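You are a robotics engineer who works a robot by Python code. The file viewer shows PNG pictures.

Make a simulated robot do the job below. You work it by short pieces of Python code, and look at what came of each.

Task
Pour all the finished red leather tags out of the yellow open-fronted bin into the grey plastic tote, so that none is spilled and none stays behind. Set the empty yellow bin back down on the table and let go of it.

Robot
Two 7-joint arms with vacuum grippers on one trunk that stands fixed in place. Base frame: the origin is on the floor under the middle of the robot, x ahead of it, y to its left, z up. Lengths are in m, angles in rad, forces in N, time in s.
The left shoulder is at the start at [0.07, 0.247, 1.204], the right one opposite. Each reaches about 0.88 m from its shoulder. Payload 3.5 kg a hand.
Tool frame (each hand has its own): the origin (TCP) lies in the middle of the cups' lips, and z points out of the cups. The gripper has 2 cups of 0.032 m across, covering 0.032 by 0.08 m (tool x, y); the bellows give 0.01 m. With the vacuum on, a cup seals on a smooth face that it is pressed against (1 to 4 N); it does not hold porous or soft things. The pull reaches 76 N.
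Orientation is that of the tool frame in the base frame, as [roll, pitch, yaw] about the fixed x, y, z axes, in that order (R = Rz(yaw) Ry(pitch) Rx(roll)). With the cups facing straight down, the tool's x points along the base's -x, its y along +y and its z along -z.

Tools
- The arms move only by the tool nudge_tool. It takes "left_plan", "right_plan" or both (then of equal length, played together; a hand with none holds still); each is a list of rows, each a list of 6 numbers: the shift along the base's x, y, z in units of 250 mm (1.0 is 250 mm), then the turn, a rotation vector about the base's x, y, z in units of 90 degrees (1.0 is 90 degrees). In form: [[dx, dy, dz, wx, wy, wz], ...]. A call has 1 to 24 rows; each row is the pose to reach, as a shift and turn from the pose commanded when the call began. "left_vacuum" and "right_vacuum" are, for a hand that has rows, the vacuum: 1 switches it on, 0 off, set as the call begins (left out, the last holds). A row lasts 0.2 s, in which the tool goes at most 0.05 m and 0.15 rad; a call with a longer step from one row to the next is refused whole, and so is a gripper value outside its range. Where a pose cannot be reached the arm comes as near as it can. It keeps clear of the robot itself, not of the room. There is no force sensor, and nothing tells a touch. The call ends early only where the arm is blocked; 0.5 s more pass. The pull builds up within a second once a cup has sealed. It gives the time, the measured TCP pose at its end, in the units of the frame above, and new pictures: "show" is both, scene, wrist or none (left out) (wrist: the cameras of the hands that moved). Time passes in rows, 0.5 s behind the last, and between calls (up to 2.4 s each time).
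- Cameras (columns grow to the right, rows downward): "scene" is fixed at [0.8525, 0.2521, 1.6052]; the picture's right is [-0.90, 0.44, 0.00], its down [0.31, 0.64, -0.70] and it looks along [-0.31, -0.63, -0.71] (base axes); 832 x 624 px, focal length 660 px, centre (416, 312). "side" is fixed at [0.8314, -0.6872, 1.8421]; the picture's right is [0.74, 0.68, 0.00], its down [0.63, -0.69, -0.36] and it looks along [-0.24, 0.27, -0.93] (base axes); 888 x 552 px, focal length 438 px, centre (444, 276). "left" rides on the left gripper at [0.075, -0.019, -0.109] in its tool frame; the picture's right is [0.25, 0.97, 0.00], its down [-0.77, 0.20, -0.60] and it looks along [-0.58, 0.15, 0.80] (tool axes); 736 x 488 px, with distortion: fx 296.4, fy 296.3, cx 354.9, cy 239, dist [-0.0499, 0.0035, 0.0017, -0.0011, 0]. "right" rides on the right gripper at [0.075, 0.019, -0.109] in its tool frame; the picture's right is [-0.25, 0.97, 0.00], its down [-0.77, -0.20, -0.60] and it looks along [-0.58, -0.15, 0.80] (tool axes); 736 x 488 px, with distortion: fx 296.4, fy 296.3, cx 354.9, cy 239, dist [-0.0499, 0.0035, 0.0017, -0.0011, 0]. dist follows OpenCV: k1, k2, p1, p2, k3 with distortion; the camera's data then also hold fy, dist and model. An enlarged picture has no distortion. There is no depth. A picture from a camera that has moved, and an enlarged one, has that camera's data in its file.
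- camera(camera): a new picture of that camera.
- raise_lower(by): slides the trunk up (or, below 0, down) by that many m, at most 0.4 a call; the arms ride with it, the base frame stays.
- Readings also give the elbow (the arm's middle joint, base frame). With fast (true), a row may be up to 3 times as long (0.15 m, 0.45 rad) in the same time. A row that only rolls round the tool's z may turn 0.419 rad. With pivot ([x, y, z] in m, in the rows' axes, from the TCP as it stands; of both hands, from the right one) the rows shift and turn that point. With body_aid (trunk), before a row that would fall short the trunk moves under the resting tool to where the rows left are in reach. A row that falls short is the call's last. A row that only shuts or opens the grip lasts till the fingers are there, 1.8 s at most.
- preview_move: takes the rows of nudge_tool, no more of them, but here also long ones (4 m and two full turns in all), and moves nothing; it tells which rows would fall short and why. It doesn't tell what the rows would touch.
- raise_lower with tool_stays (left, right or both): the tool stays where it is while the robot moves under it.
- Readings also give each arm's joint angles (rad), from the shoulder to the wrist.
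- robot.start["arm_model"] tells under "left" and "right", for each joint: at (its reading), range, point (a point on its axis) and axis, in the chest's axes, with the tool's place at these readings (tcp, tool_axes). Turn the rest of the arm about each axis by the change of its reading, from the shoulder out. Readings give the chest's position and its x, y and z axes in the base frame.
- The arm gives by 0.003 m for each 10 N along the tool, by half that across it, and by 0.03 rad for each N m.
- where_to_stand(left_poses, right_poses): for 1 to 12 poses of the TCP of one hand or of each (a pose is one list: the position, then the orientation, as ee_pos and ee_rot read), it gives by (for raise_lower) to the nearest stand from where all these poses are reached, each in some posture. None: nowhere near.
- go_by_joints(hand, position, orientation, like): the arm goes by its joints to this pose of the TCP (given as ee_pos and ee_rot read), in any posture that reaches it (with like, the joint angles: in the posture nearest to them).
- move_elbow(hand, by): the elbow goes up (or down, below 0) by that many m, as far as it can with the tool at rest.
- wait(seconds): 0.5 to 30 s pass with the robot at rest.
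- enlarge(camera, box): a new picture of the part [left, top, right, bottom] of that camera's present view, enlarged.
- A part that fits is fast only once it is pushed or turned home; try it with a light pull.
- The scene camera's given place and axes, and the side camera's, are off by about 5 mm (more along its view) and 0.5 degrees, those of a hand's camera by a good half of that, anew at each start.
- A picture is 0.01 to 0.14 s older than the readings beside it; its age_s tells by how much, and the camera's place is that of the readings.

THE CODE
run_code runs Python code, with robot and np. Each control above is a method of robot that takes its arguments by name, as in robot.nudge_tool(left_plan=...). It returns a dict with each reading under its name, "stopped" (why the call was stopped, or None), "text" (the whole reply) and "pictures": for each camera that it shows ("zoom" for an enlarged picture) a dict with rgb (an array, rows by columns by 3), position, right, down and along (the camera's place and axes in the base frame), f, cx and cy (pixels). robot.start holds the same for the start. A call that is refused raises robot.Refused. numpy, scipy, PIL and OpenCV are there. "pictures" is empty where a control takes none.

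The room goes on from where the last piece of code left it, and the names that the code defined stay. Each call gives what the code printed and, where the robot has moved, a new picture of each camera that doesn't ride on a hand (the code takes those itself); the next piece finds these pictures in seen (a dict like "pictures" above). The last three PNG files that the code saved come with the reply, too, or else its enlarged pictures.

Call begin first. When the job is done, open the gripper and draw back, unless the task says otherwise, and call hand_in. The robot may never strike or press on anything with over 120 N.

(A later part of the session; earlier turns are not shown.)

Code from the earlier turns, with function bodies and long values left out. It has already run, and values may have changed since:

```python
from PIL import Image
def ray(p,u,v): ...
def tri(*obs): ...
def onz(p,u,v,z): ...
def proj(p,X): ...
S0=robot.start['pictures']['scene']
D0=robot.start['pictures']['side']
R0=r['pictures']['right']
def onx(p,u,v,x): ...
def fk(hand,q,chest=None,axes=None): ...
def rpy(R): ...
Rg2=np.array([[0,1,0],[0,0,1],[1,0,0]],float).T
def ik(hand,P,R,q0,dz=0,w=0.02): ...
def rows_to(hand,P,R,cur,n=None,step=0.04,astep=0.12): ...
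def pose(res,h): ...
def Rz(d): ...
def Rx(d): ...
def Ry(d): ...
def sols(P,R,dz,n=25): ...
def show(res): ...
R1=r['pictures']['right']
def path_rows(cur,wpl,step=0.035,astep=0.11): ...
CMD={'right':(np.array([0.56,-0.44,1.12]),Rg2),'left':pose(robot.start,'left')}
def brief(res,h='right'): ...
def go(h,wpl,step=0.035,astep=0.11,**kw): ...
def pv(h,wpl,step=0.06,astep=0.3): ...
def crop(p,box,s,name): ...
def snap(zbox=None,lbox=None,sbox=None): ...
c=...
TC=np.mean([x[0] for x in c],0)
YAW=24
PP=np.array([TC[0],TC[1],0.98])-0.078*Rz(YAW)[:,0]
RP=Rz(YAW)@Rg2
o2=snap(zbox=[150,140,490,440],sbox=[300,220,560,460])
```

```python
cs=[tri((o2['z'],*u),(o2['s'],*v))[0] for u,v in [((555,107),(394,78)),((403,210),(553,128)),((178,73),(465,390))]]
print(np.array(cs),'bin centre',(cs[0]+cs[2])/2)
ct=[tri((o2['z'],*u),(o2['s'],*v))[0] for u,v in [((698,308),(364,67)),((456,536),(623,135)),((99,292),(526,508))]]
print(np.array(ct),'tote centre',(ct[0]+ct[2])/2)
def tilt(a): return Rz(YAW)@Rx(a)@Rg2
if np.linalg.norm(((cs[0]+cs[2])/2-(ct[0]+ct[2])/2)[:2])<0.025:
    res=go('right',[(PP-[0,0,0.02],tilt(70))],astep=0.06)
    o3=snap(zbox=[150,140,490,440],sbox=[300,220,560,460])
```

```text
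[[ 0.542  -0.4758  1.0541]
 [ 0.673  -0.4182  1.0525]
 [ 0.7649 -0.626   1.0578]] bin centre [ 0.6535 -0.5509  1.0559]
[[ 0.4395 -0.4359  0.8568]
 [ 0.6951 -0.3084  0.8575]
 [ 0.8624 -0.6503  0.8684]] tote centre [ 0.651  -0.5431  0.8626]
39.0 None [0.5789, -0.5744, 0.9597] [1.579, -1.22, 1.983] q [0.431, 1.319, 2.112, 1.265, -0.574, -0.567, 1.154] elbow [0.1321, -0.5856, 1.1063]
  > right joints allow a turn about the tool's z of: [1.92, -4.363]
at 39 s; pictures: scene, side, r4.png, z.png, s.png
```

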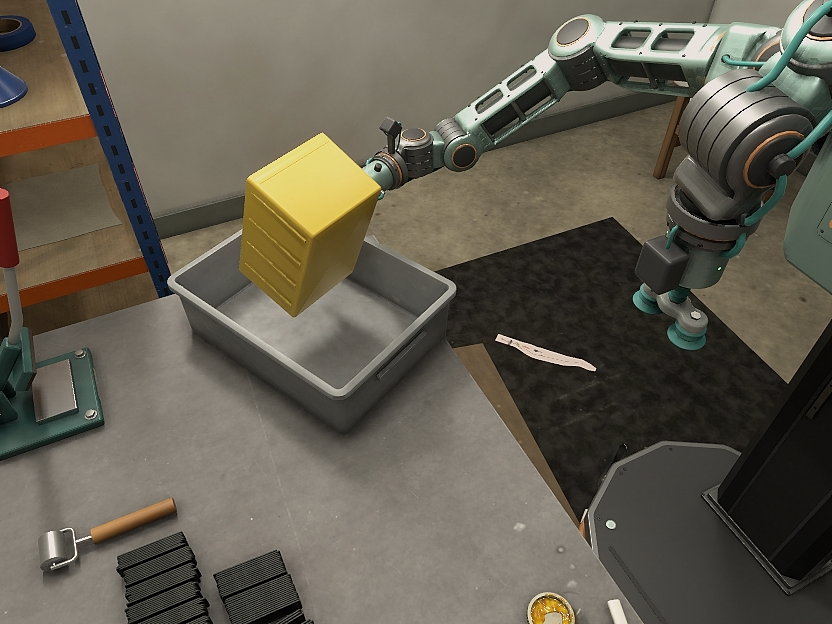

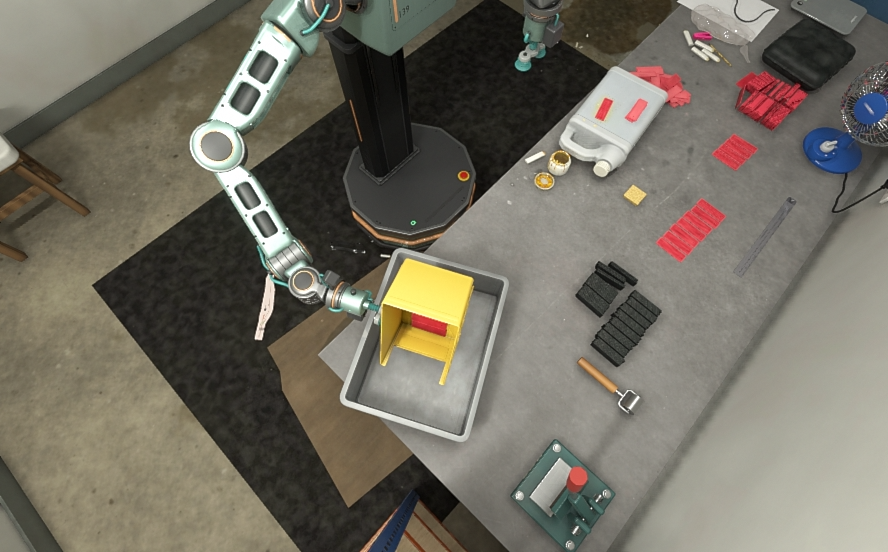

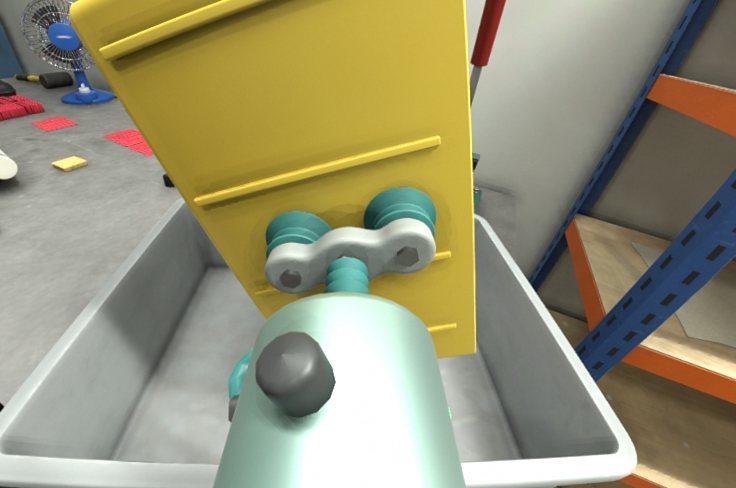

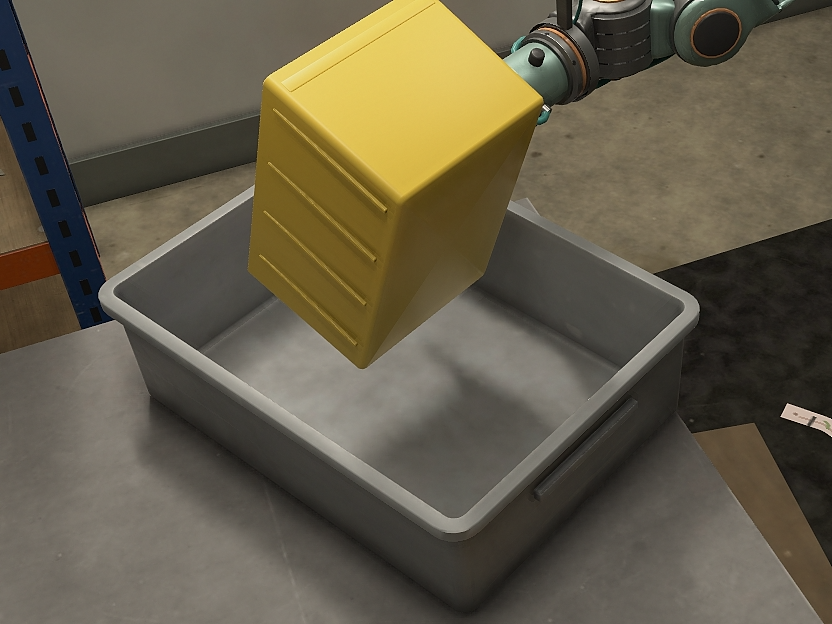

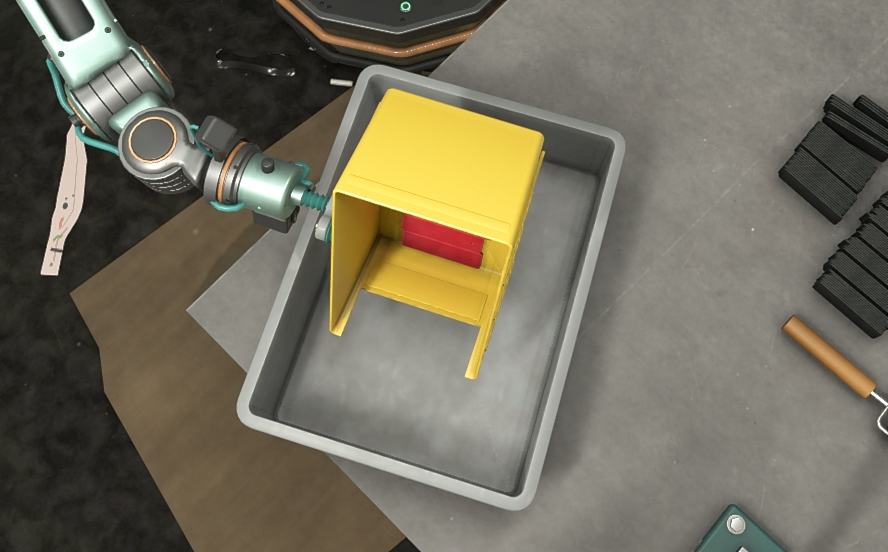

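```python
res=go('right',[(PP-[0,0,0.035],tilt(100)),(PP-[0,0,0.035],tilt(130))],astep=0.05)
robot.wait(seconds=1.0)
o4=snap(zbox=[150,140,490,440],sbox=[300,220,560,460])
```

```text
43.7 None [0.5779, -0.5745, 0.9458] [-1.578, -0.877, -1.144] q [0.414, 1.293, 2.128, 1.234, -0.578, -0.585, 2.189] elbow [0.1353, -0.5851, 1.0938]
  > right joints allow a turn about the tool's z of: [0.873, -5.411]
at 45 s; pictures: scene, side, r4.png, z.png, s.png
```

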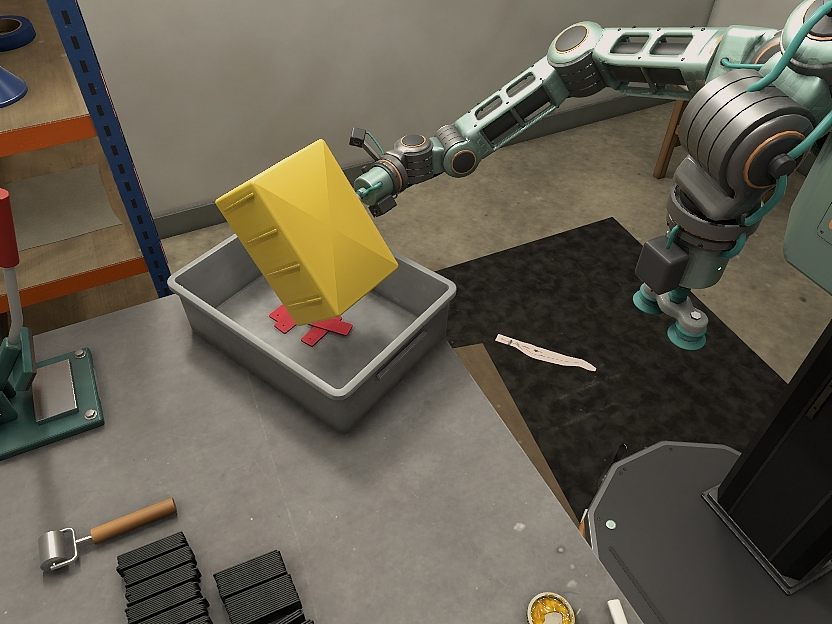

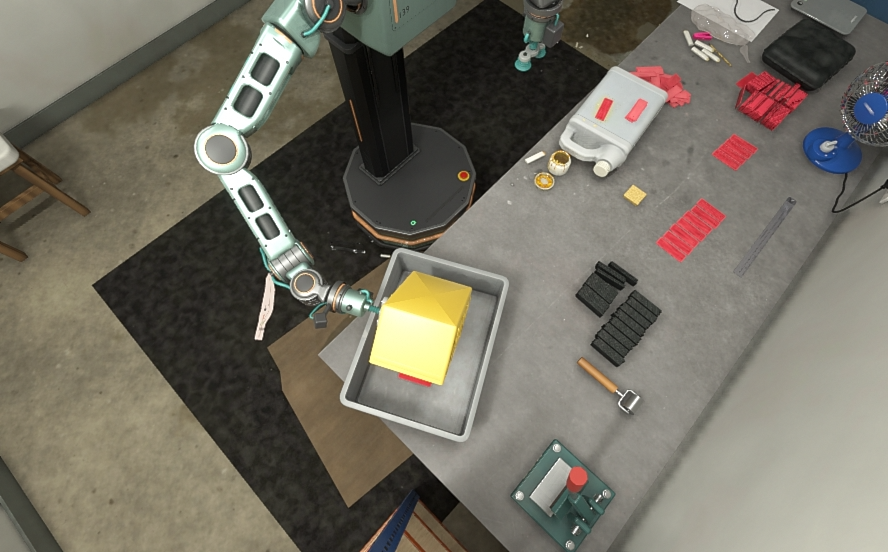

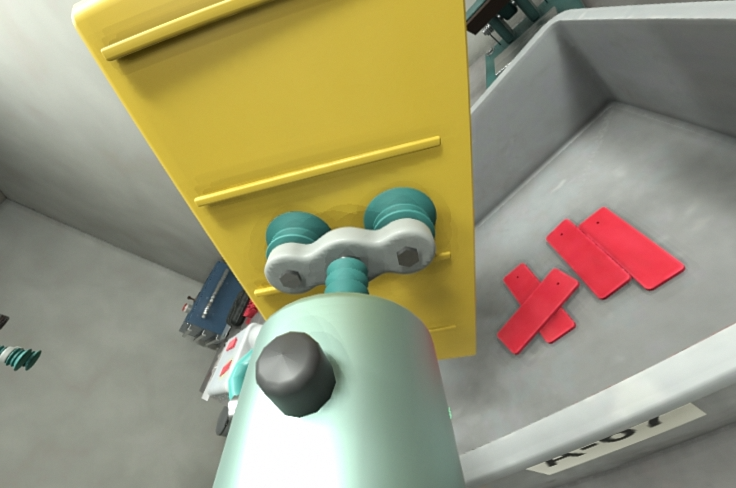

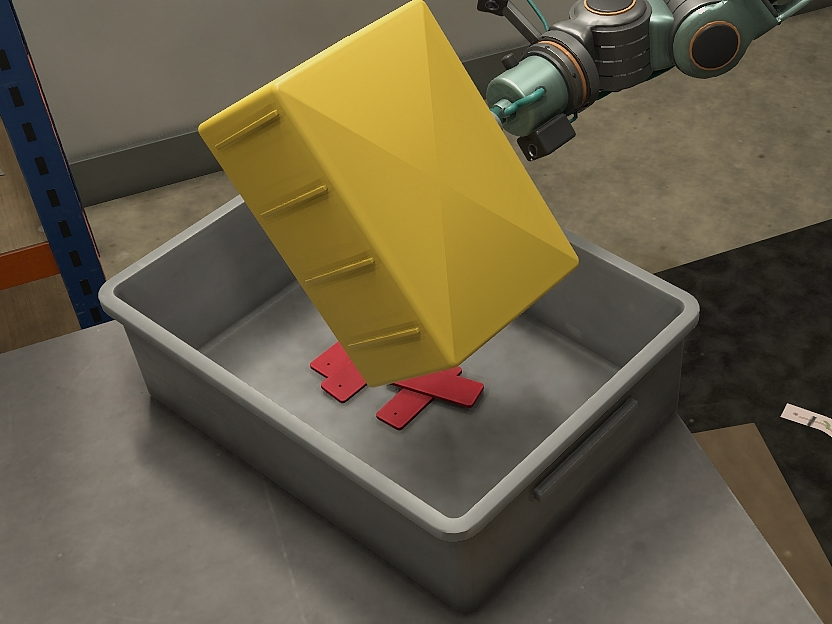

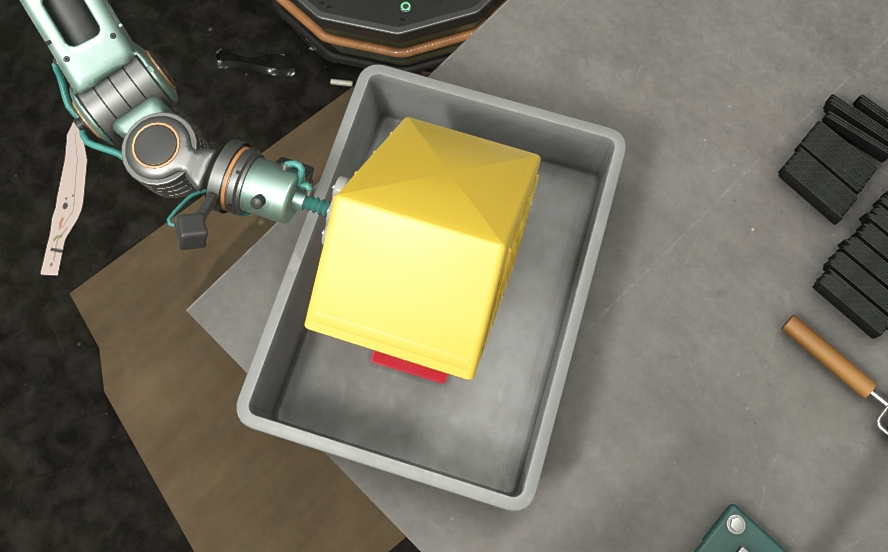

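```python
res=go('right',[(PP-[0,0,0.015],tilt(65))],astep=0.08)
Sx=robot.enlarge(camera='side',box=[300,220,560,460])['pictures']['zoom'];Image.fromarray(Sx['rgb']).save('s0.png')
res=go('right',[(PP,tilt(0))],astep=0.08)
Sx=robot.enlarge(camera='side',box=[300,220,560,460])['pictures']['zoom'];Image.fromarray(Sx['rgb']).save('s1.png')
pv('right',[([0.565,-0.35,0.98],Rz(10)@Rg2),([0.535,-0.13,0.975],Rg2),([0.526,-0.1235,0.80],Rg2)])
```

```text
48.1 None [0.58, -0.5736, 0.9644] [1.568, -1.133, 1.992] q [0.588, 1.34, 1.895, 1.262, -0.66, -0.536, 1.129] elbow [0.1389, -0.59, 1.1186]
  > right joints allow a turn about the tool's z of: [1.92, -4.189]
51.4 None [0.5777, -0.5741, 0.9802] [1.567, -0.002, 1.987] q [0.712, 1.379, 1.756, 1.3, -0.686, -0.504, 0.03] elbow [0.1382, -0.5923, 1.1309]
  > right joints allow a turn about the tool's z of: [3.142, -3.142]
every row is in reach
at 51 s; pictures: scene, side, s0.png, s1.png
```

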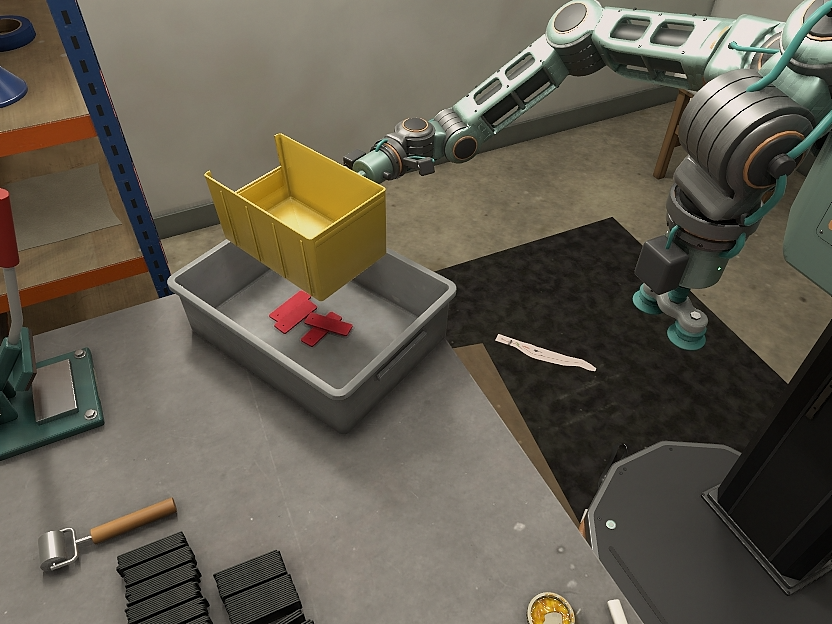

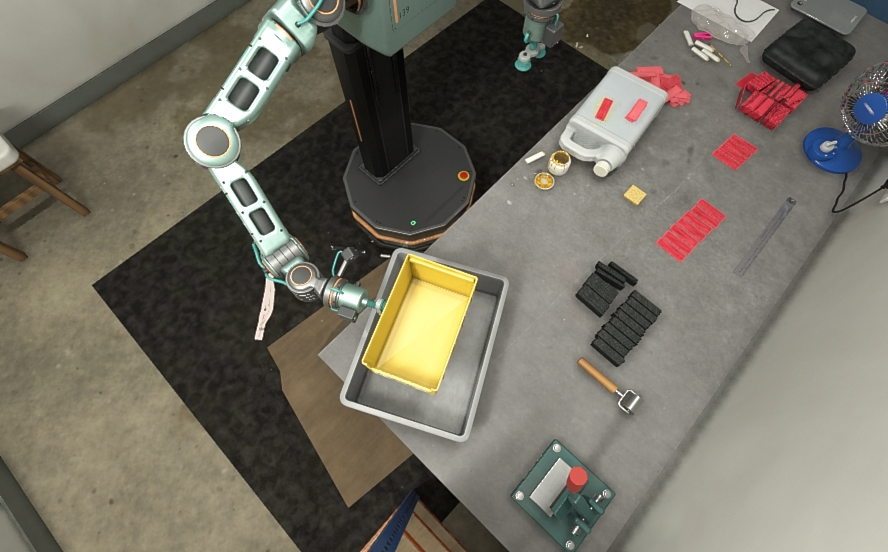

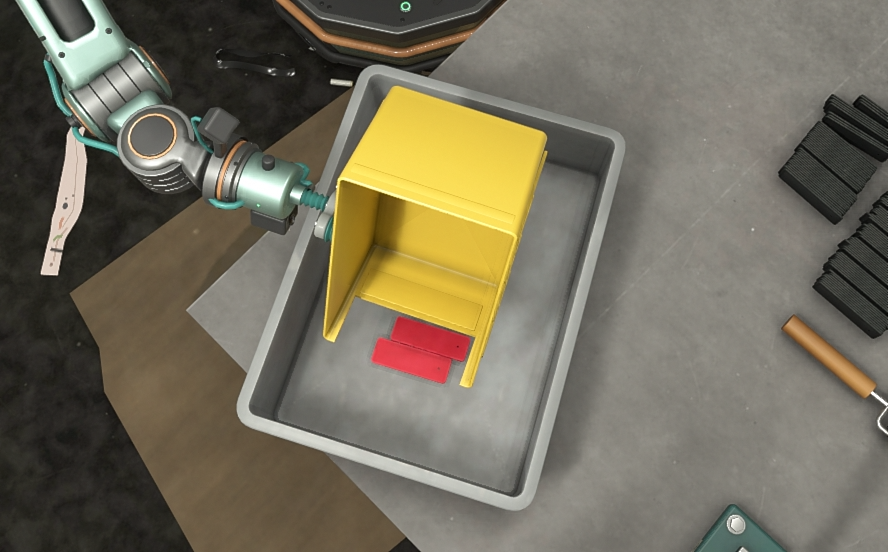

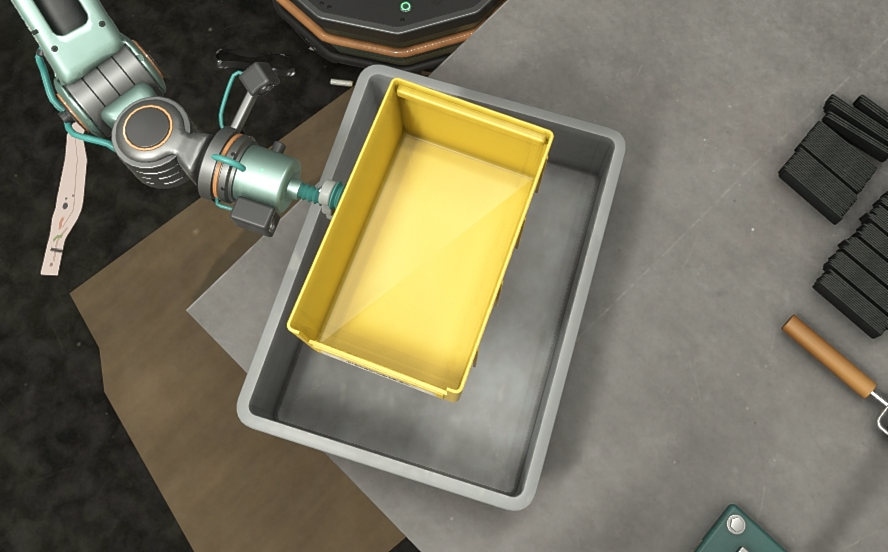

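```python
res=go('right',[([0.565,-0.35,0.98],Rz(10)@Rg2),([0.535,-0.13,0.975],Rg2)],step=0.022)
if res['stopped'] is None:
    res=go('right',[([0.526,-0.1235,0.90],Rg2),([0.526,-0.1235,0.797],Rg2)],step=0.012)
o5=snap(zbox=[340,360,600,620],lbox=[140,40,380,220])
```

```text
56.9 None [0.5347, -0.1287, 0.9739] [1.571, -0.001, 1.576] q [0.36, 0.428, 1.972, 2.094, -1.239, 0.562, -1.641] elbow [0.1985, -0.3689, 0.8949]
  > right joints allow a turn about the tool's z of: [4.712, -1.222]
60.6 None [0.5259, -0.1231, 0.7973] [1.571, -0.001, 1.576] q [0.243, 0.367, 1.878, 1.555, -1.164, 0.225, -1.18] elbow [0.1634, -0.3473, 0.8727]
  > right joints allow a turn about the tool's z of: [4.538, -1.92]
at 61 s; pictures: scene, side, r4.png, a.png, z.png
```

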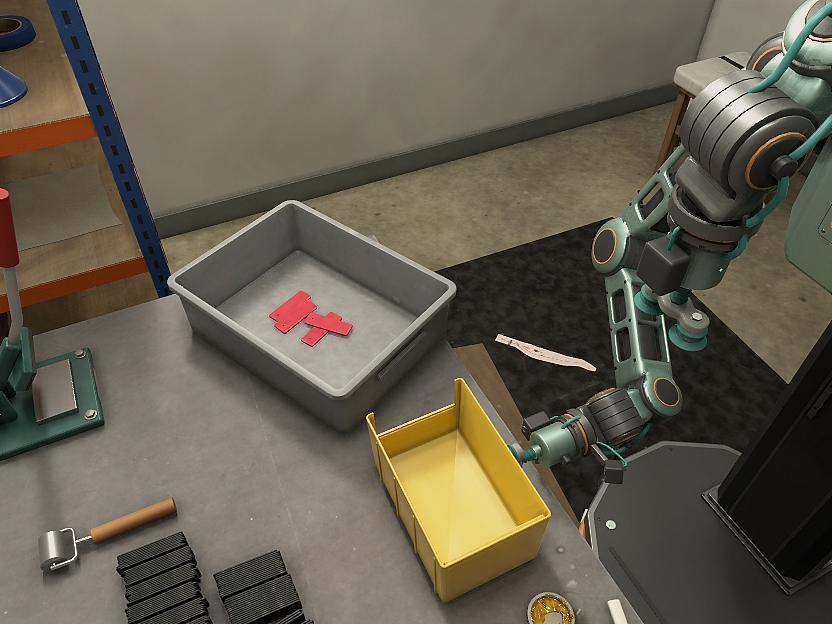

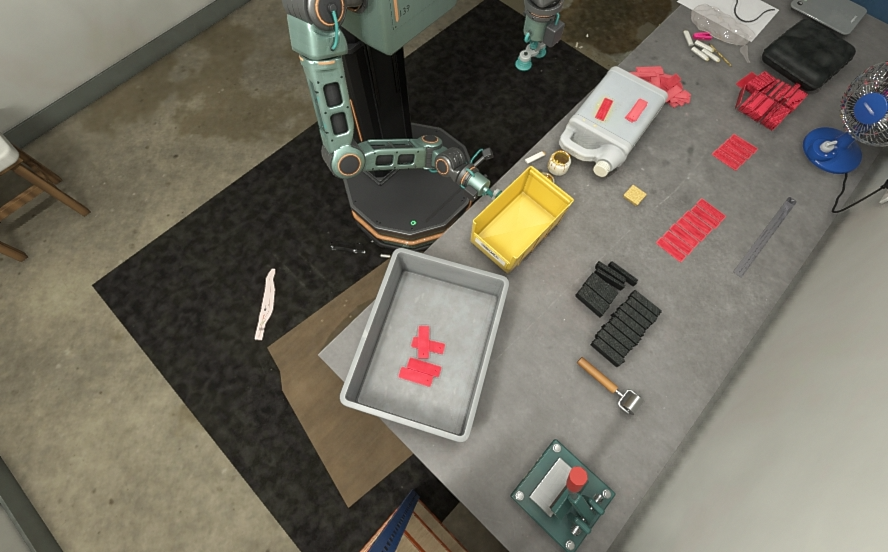

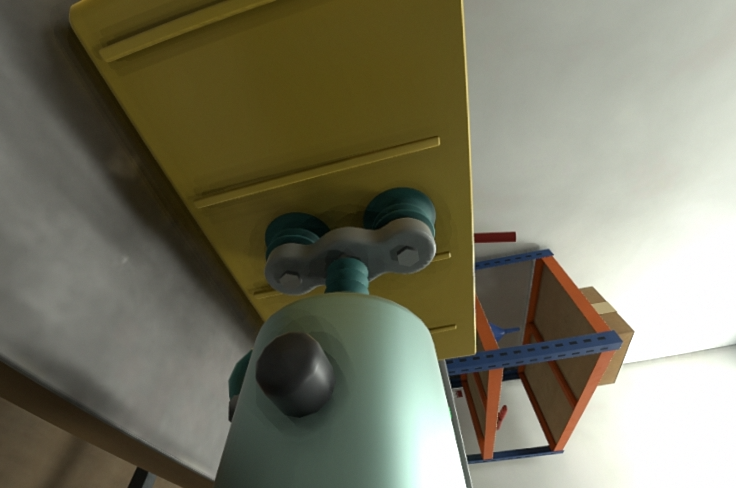

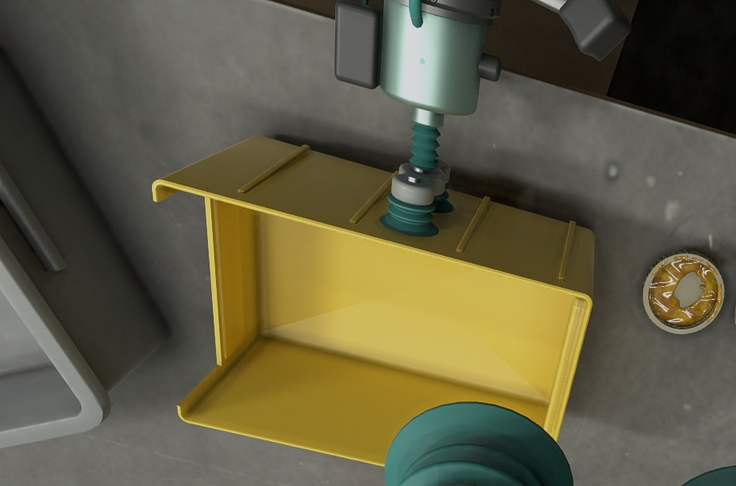

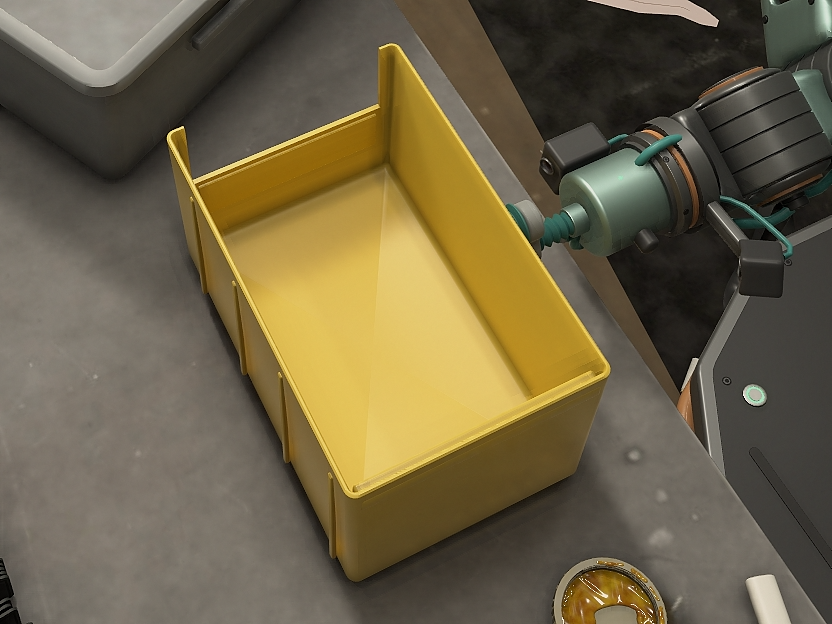

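```python
res=go('right',[([0.526,-0.1235,0.787],Rg2)],step=0.0025)
res=robot.nudge_tool(right_plan=[[0]*6]*4,right_vacuum=0);brief(res)
robot.wait(seconds=1.0)
res=go('right',[([0.516,-0.1235,0.787],Rg2)],step=0.003)
res=go('right',[([0.49,-0.1235,0.79],Rg2)],step=0.008)
o6=snap(zbox=[340,360,600,620],lbox=[140,40,380,220])
```

```text
61.9 None [0.5261, -0.1235, 0.7893] [1.546, 0.001, 1.574] q [0.243, 0.349, 1.873, 1.496, -1.175, 0.18, -1.143] elbow [0.1605, -0.3432, 0.8684]
  > right joints allow a turn about the tool's z of: [4.363, -1.92]
64.2 None [0.5271, -0.1258, 0.7869] [1.572, 0.001, 1.575] q [0.23, 0.384, 1.873, 1.543, -1.171, 0.202, -1.136] elbow [0.1575, -0.3515, 0.875]
  > right joints allow a turn about the tool's z of: [4.363, -1.92]
67.2 None [0.516, -0.124, 0.7879] [1.572, 0.001, 1.575] q [0.218, 0.386, 1.861, 1.56, -1.192, 0.199, -1.152] elbow [0.154, -0.3529, 0.8707]
  > right joints allow a turn about the tool's z of: [4.538, -1.92]
68.5 None [0.4899, -0.1234, 0.7899] [1.572, 0.001, 1.575] q [0.166, 0.401, 1.854, 1.627, -1.227, 0.171, -1.204] elbow [0.1347, -0.3557, 0.8699]
  > right joints allow a turn about the tool's z of: [4.538, -1.745]
at 68 s; pictures: scene, side, r4.png, a.png, z.png
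```

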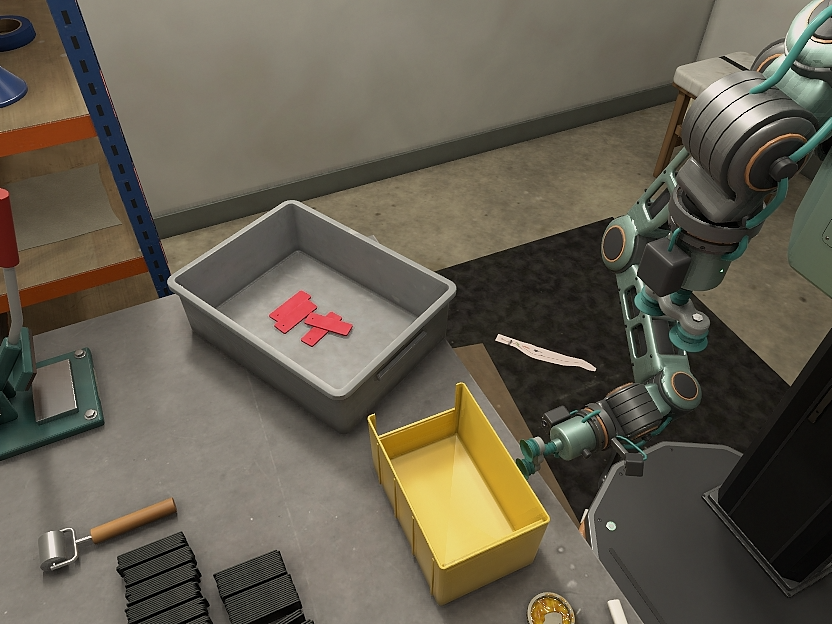

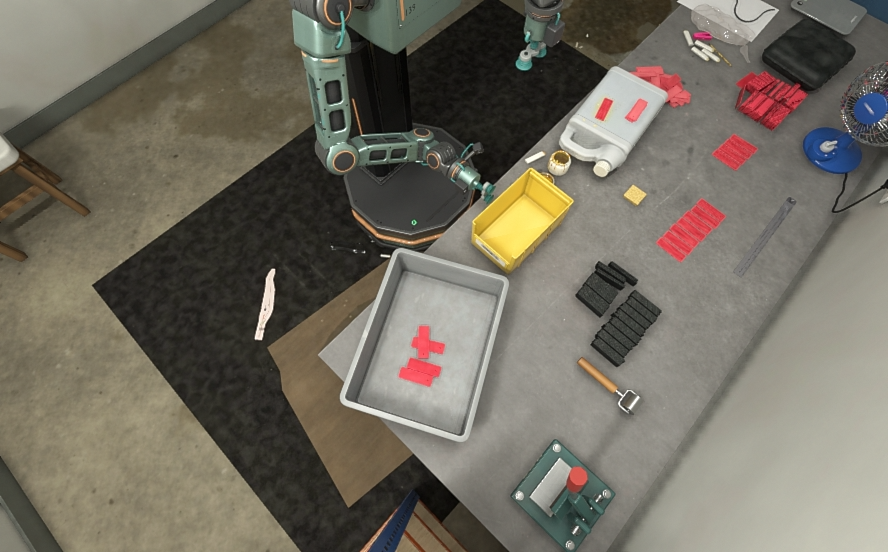

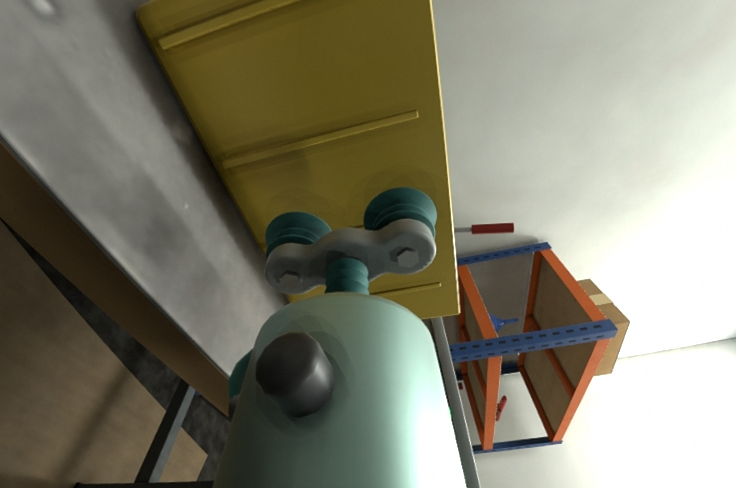

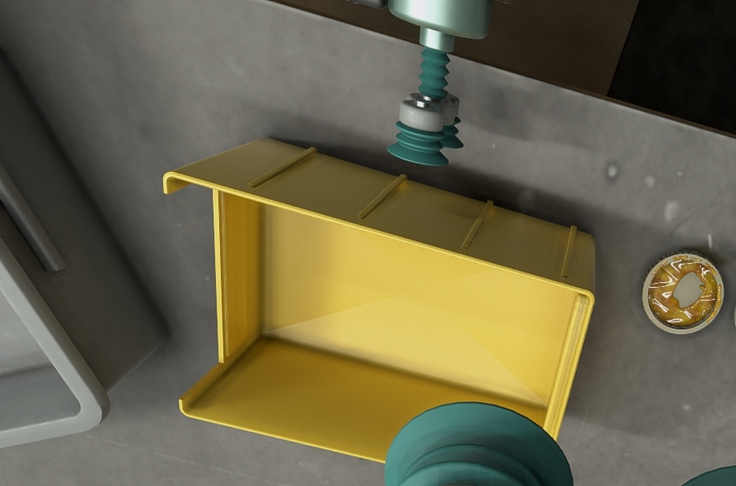

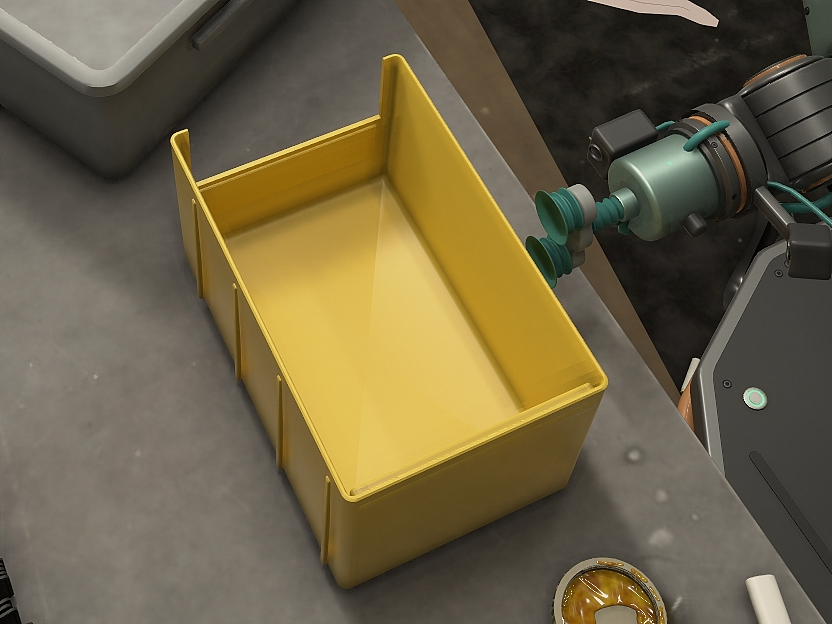

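```python
wp=[([0.44,-0.14,0.83],Rg2),([0.44,-0.22,0.93],Rg2),([0.47,-0.38,1.03],Rg2)]
t=robot.preview_move(right_plan=path_rows(CMD['right'],wp,0.03))['text'];print(t)
if 'every row' in t:
    res=go('right',wp,step=0.03)
else:
    res=go('right',wp[:1],step=0.03)
robot.wait(seconds=1.5)
p=robot.enlarge(camera='side',box=[320,140,620,450])['pictures']['zoom'];Image.fromarray(p['rgb']).save('s.png')
p=robot.enlarge(camera='scene',box=[240,260,380,370])['pictures']['zoom'];Image.fromarray(p['rgb']).save('z.png')
```

```text
every row is in reach
72.6 None [0.4703, -0.3786, 1.0301] [1.57, -0.001, 1.575] q [0.138, 1.405, 2.112, 2.382, -1.073, 0.492, -0.852] elbow [0.1004, -0.598, 1.1212]
  > right joints allow a turn about the tool's z of: [3.84, -2.094]
at 74 s; pictures: scene, side, s.png, z.png
```

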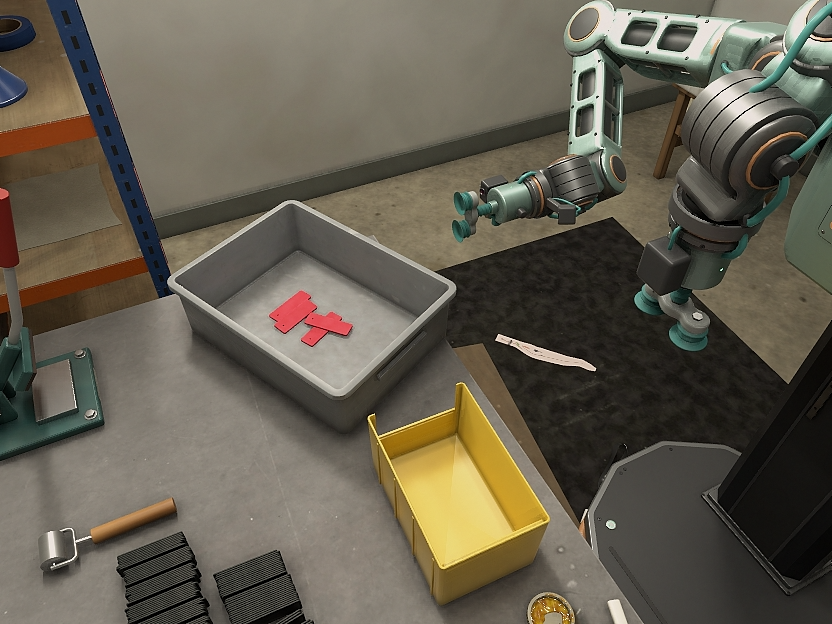

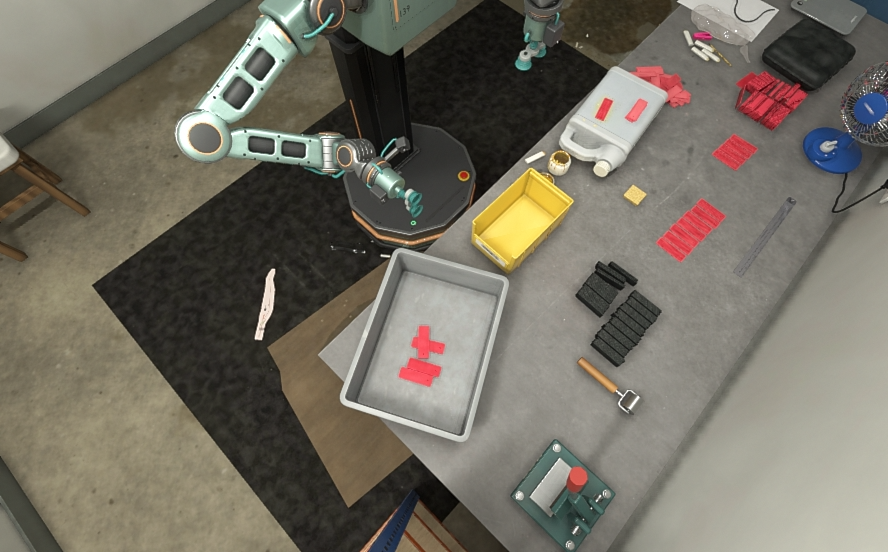

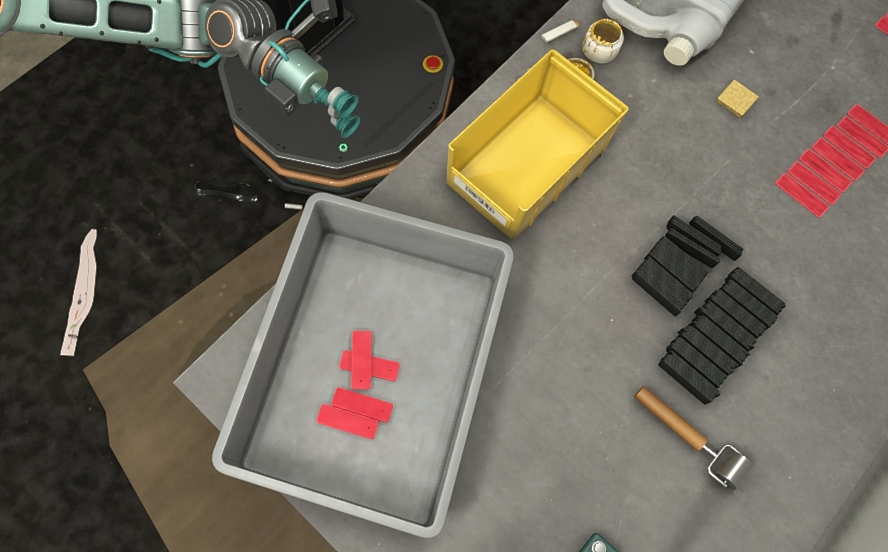

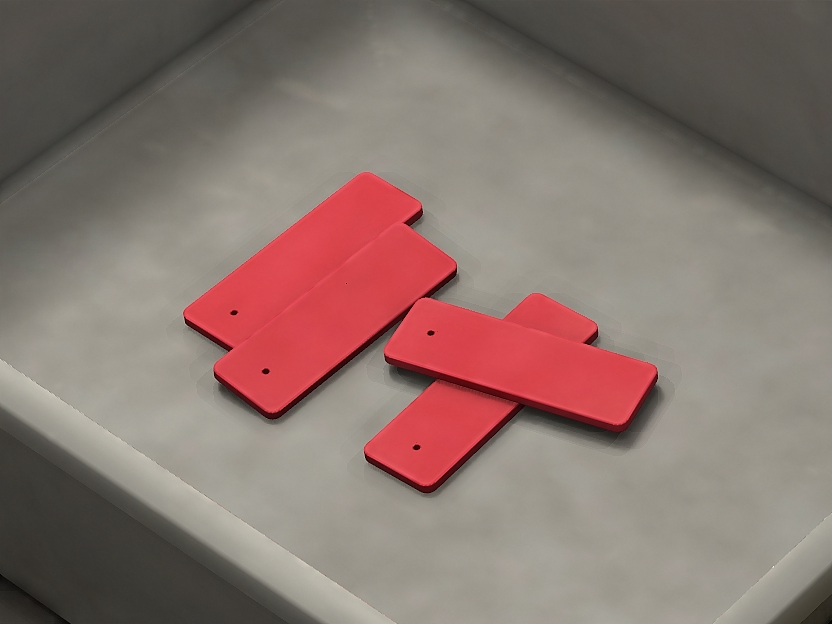

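Request:
hand_in()

```text
Handed in.
```

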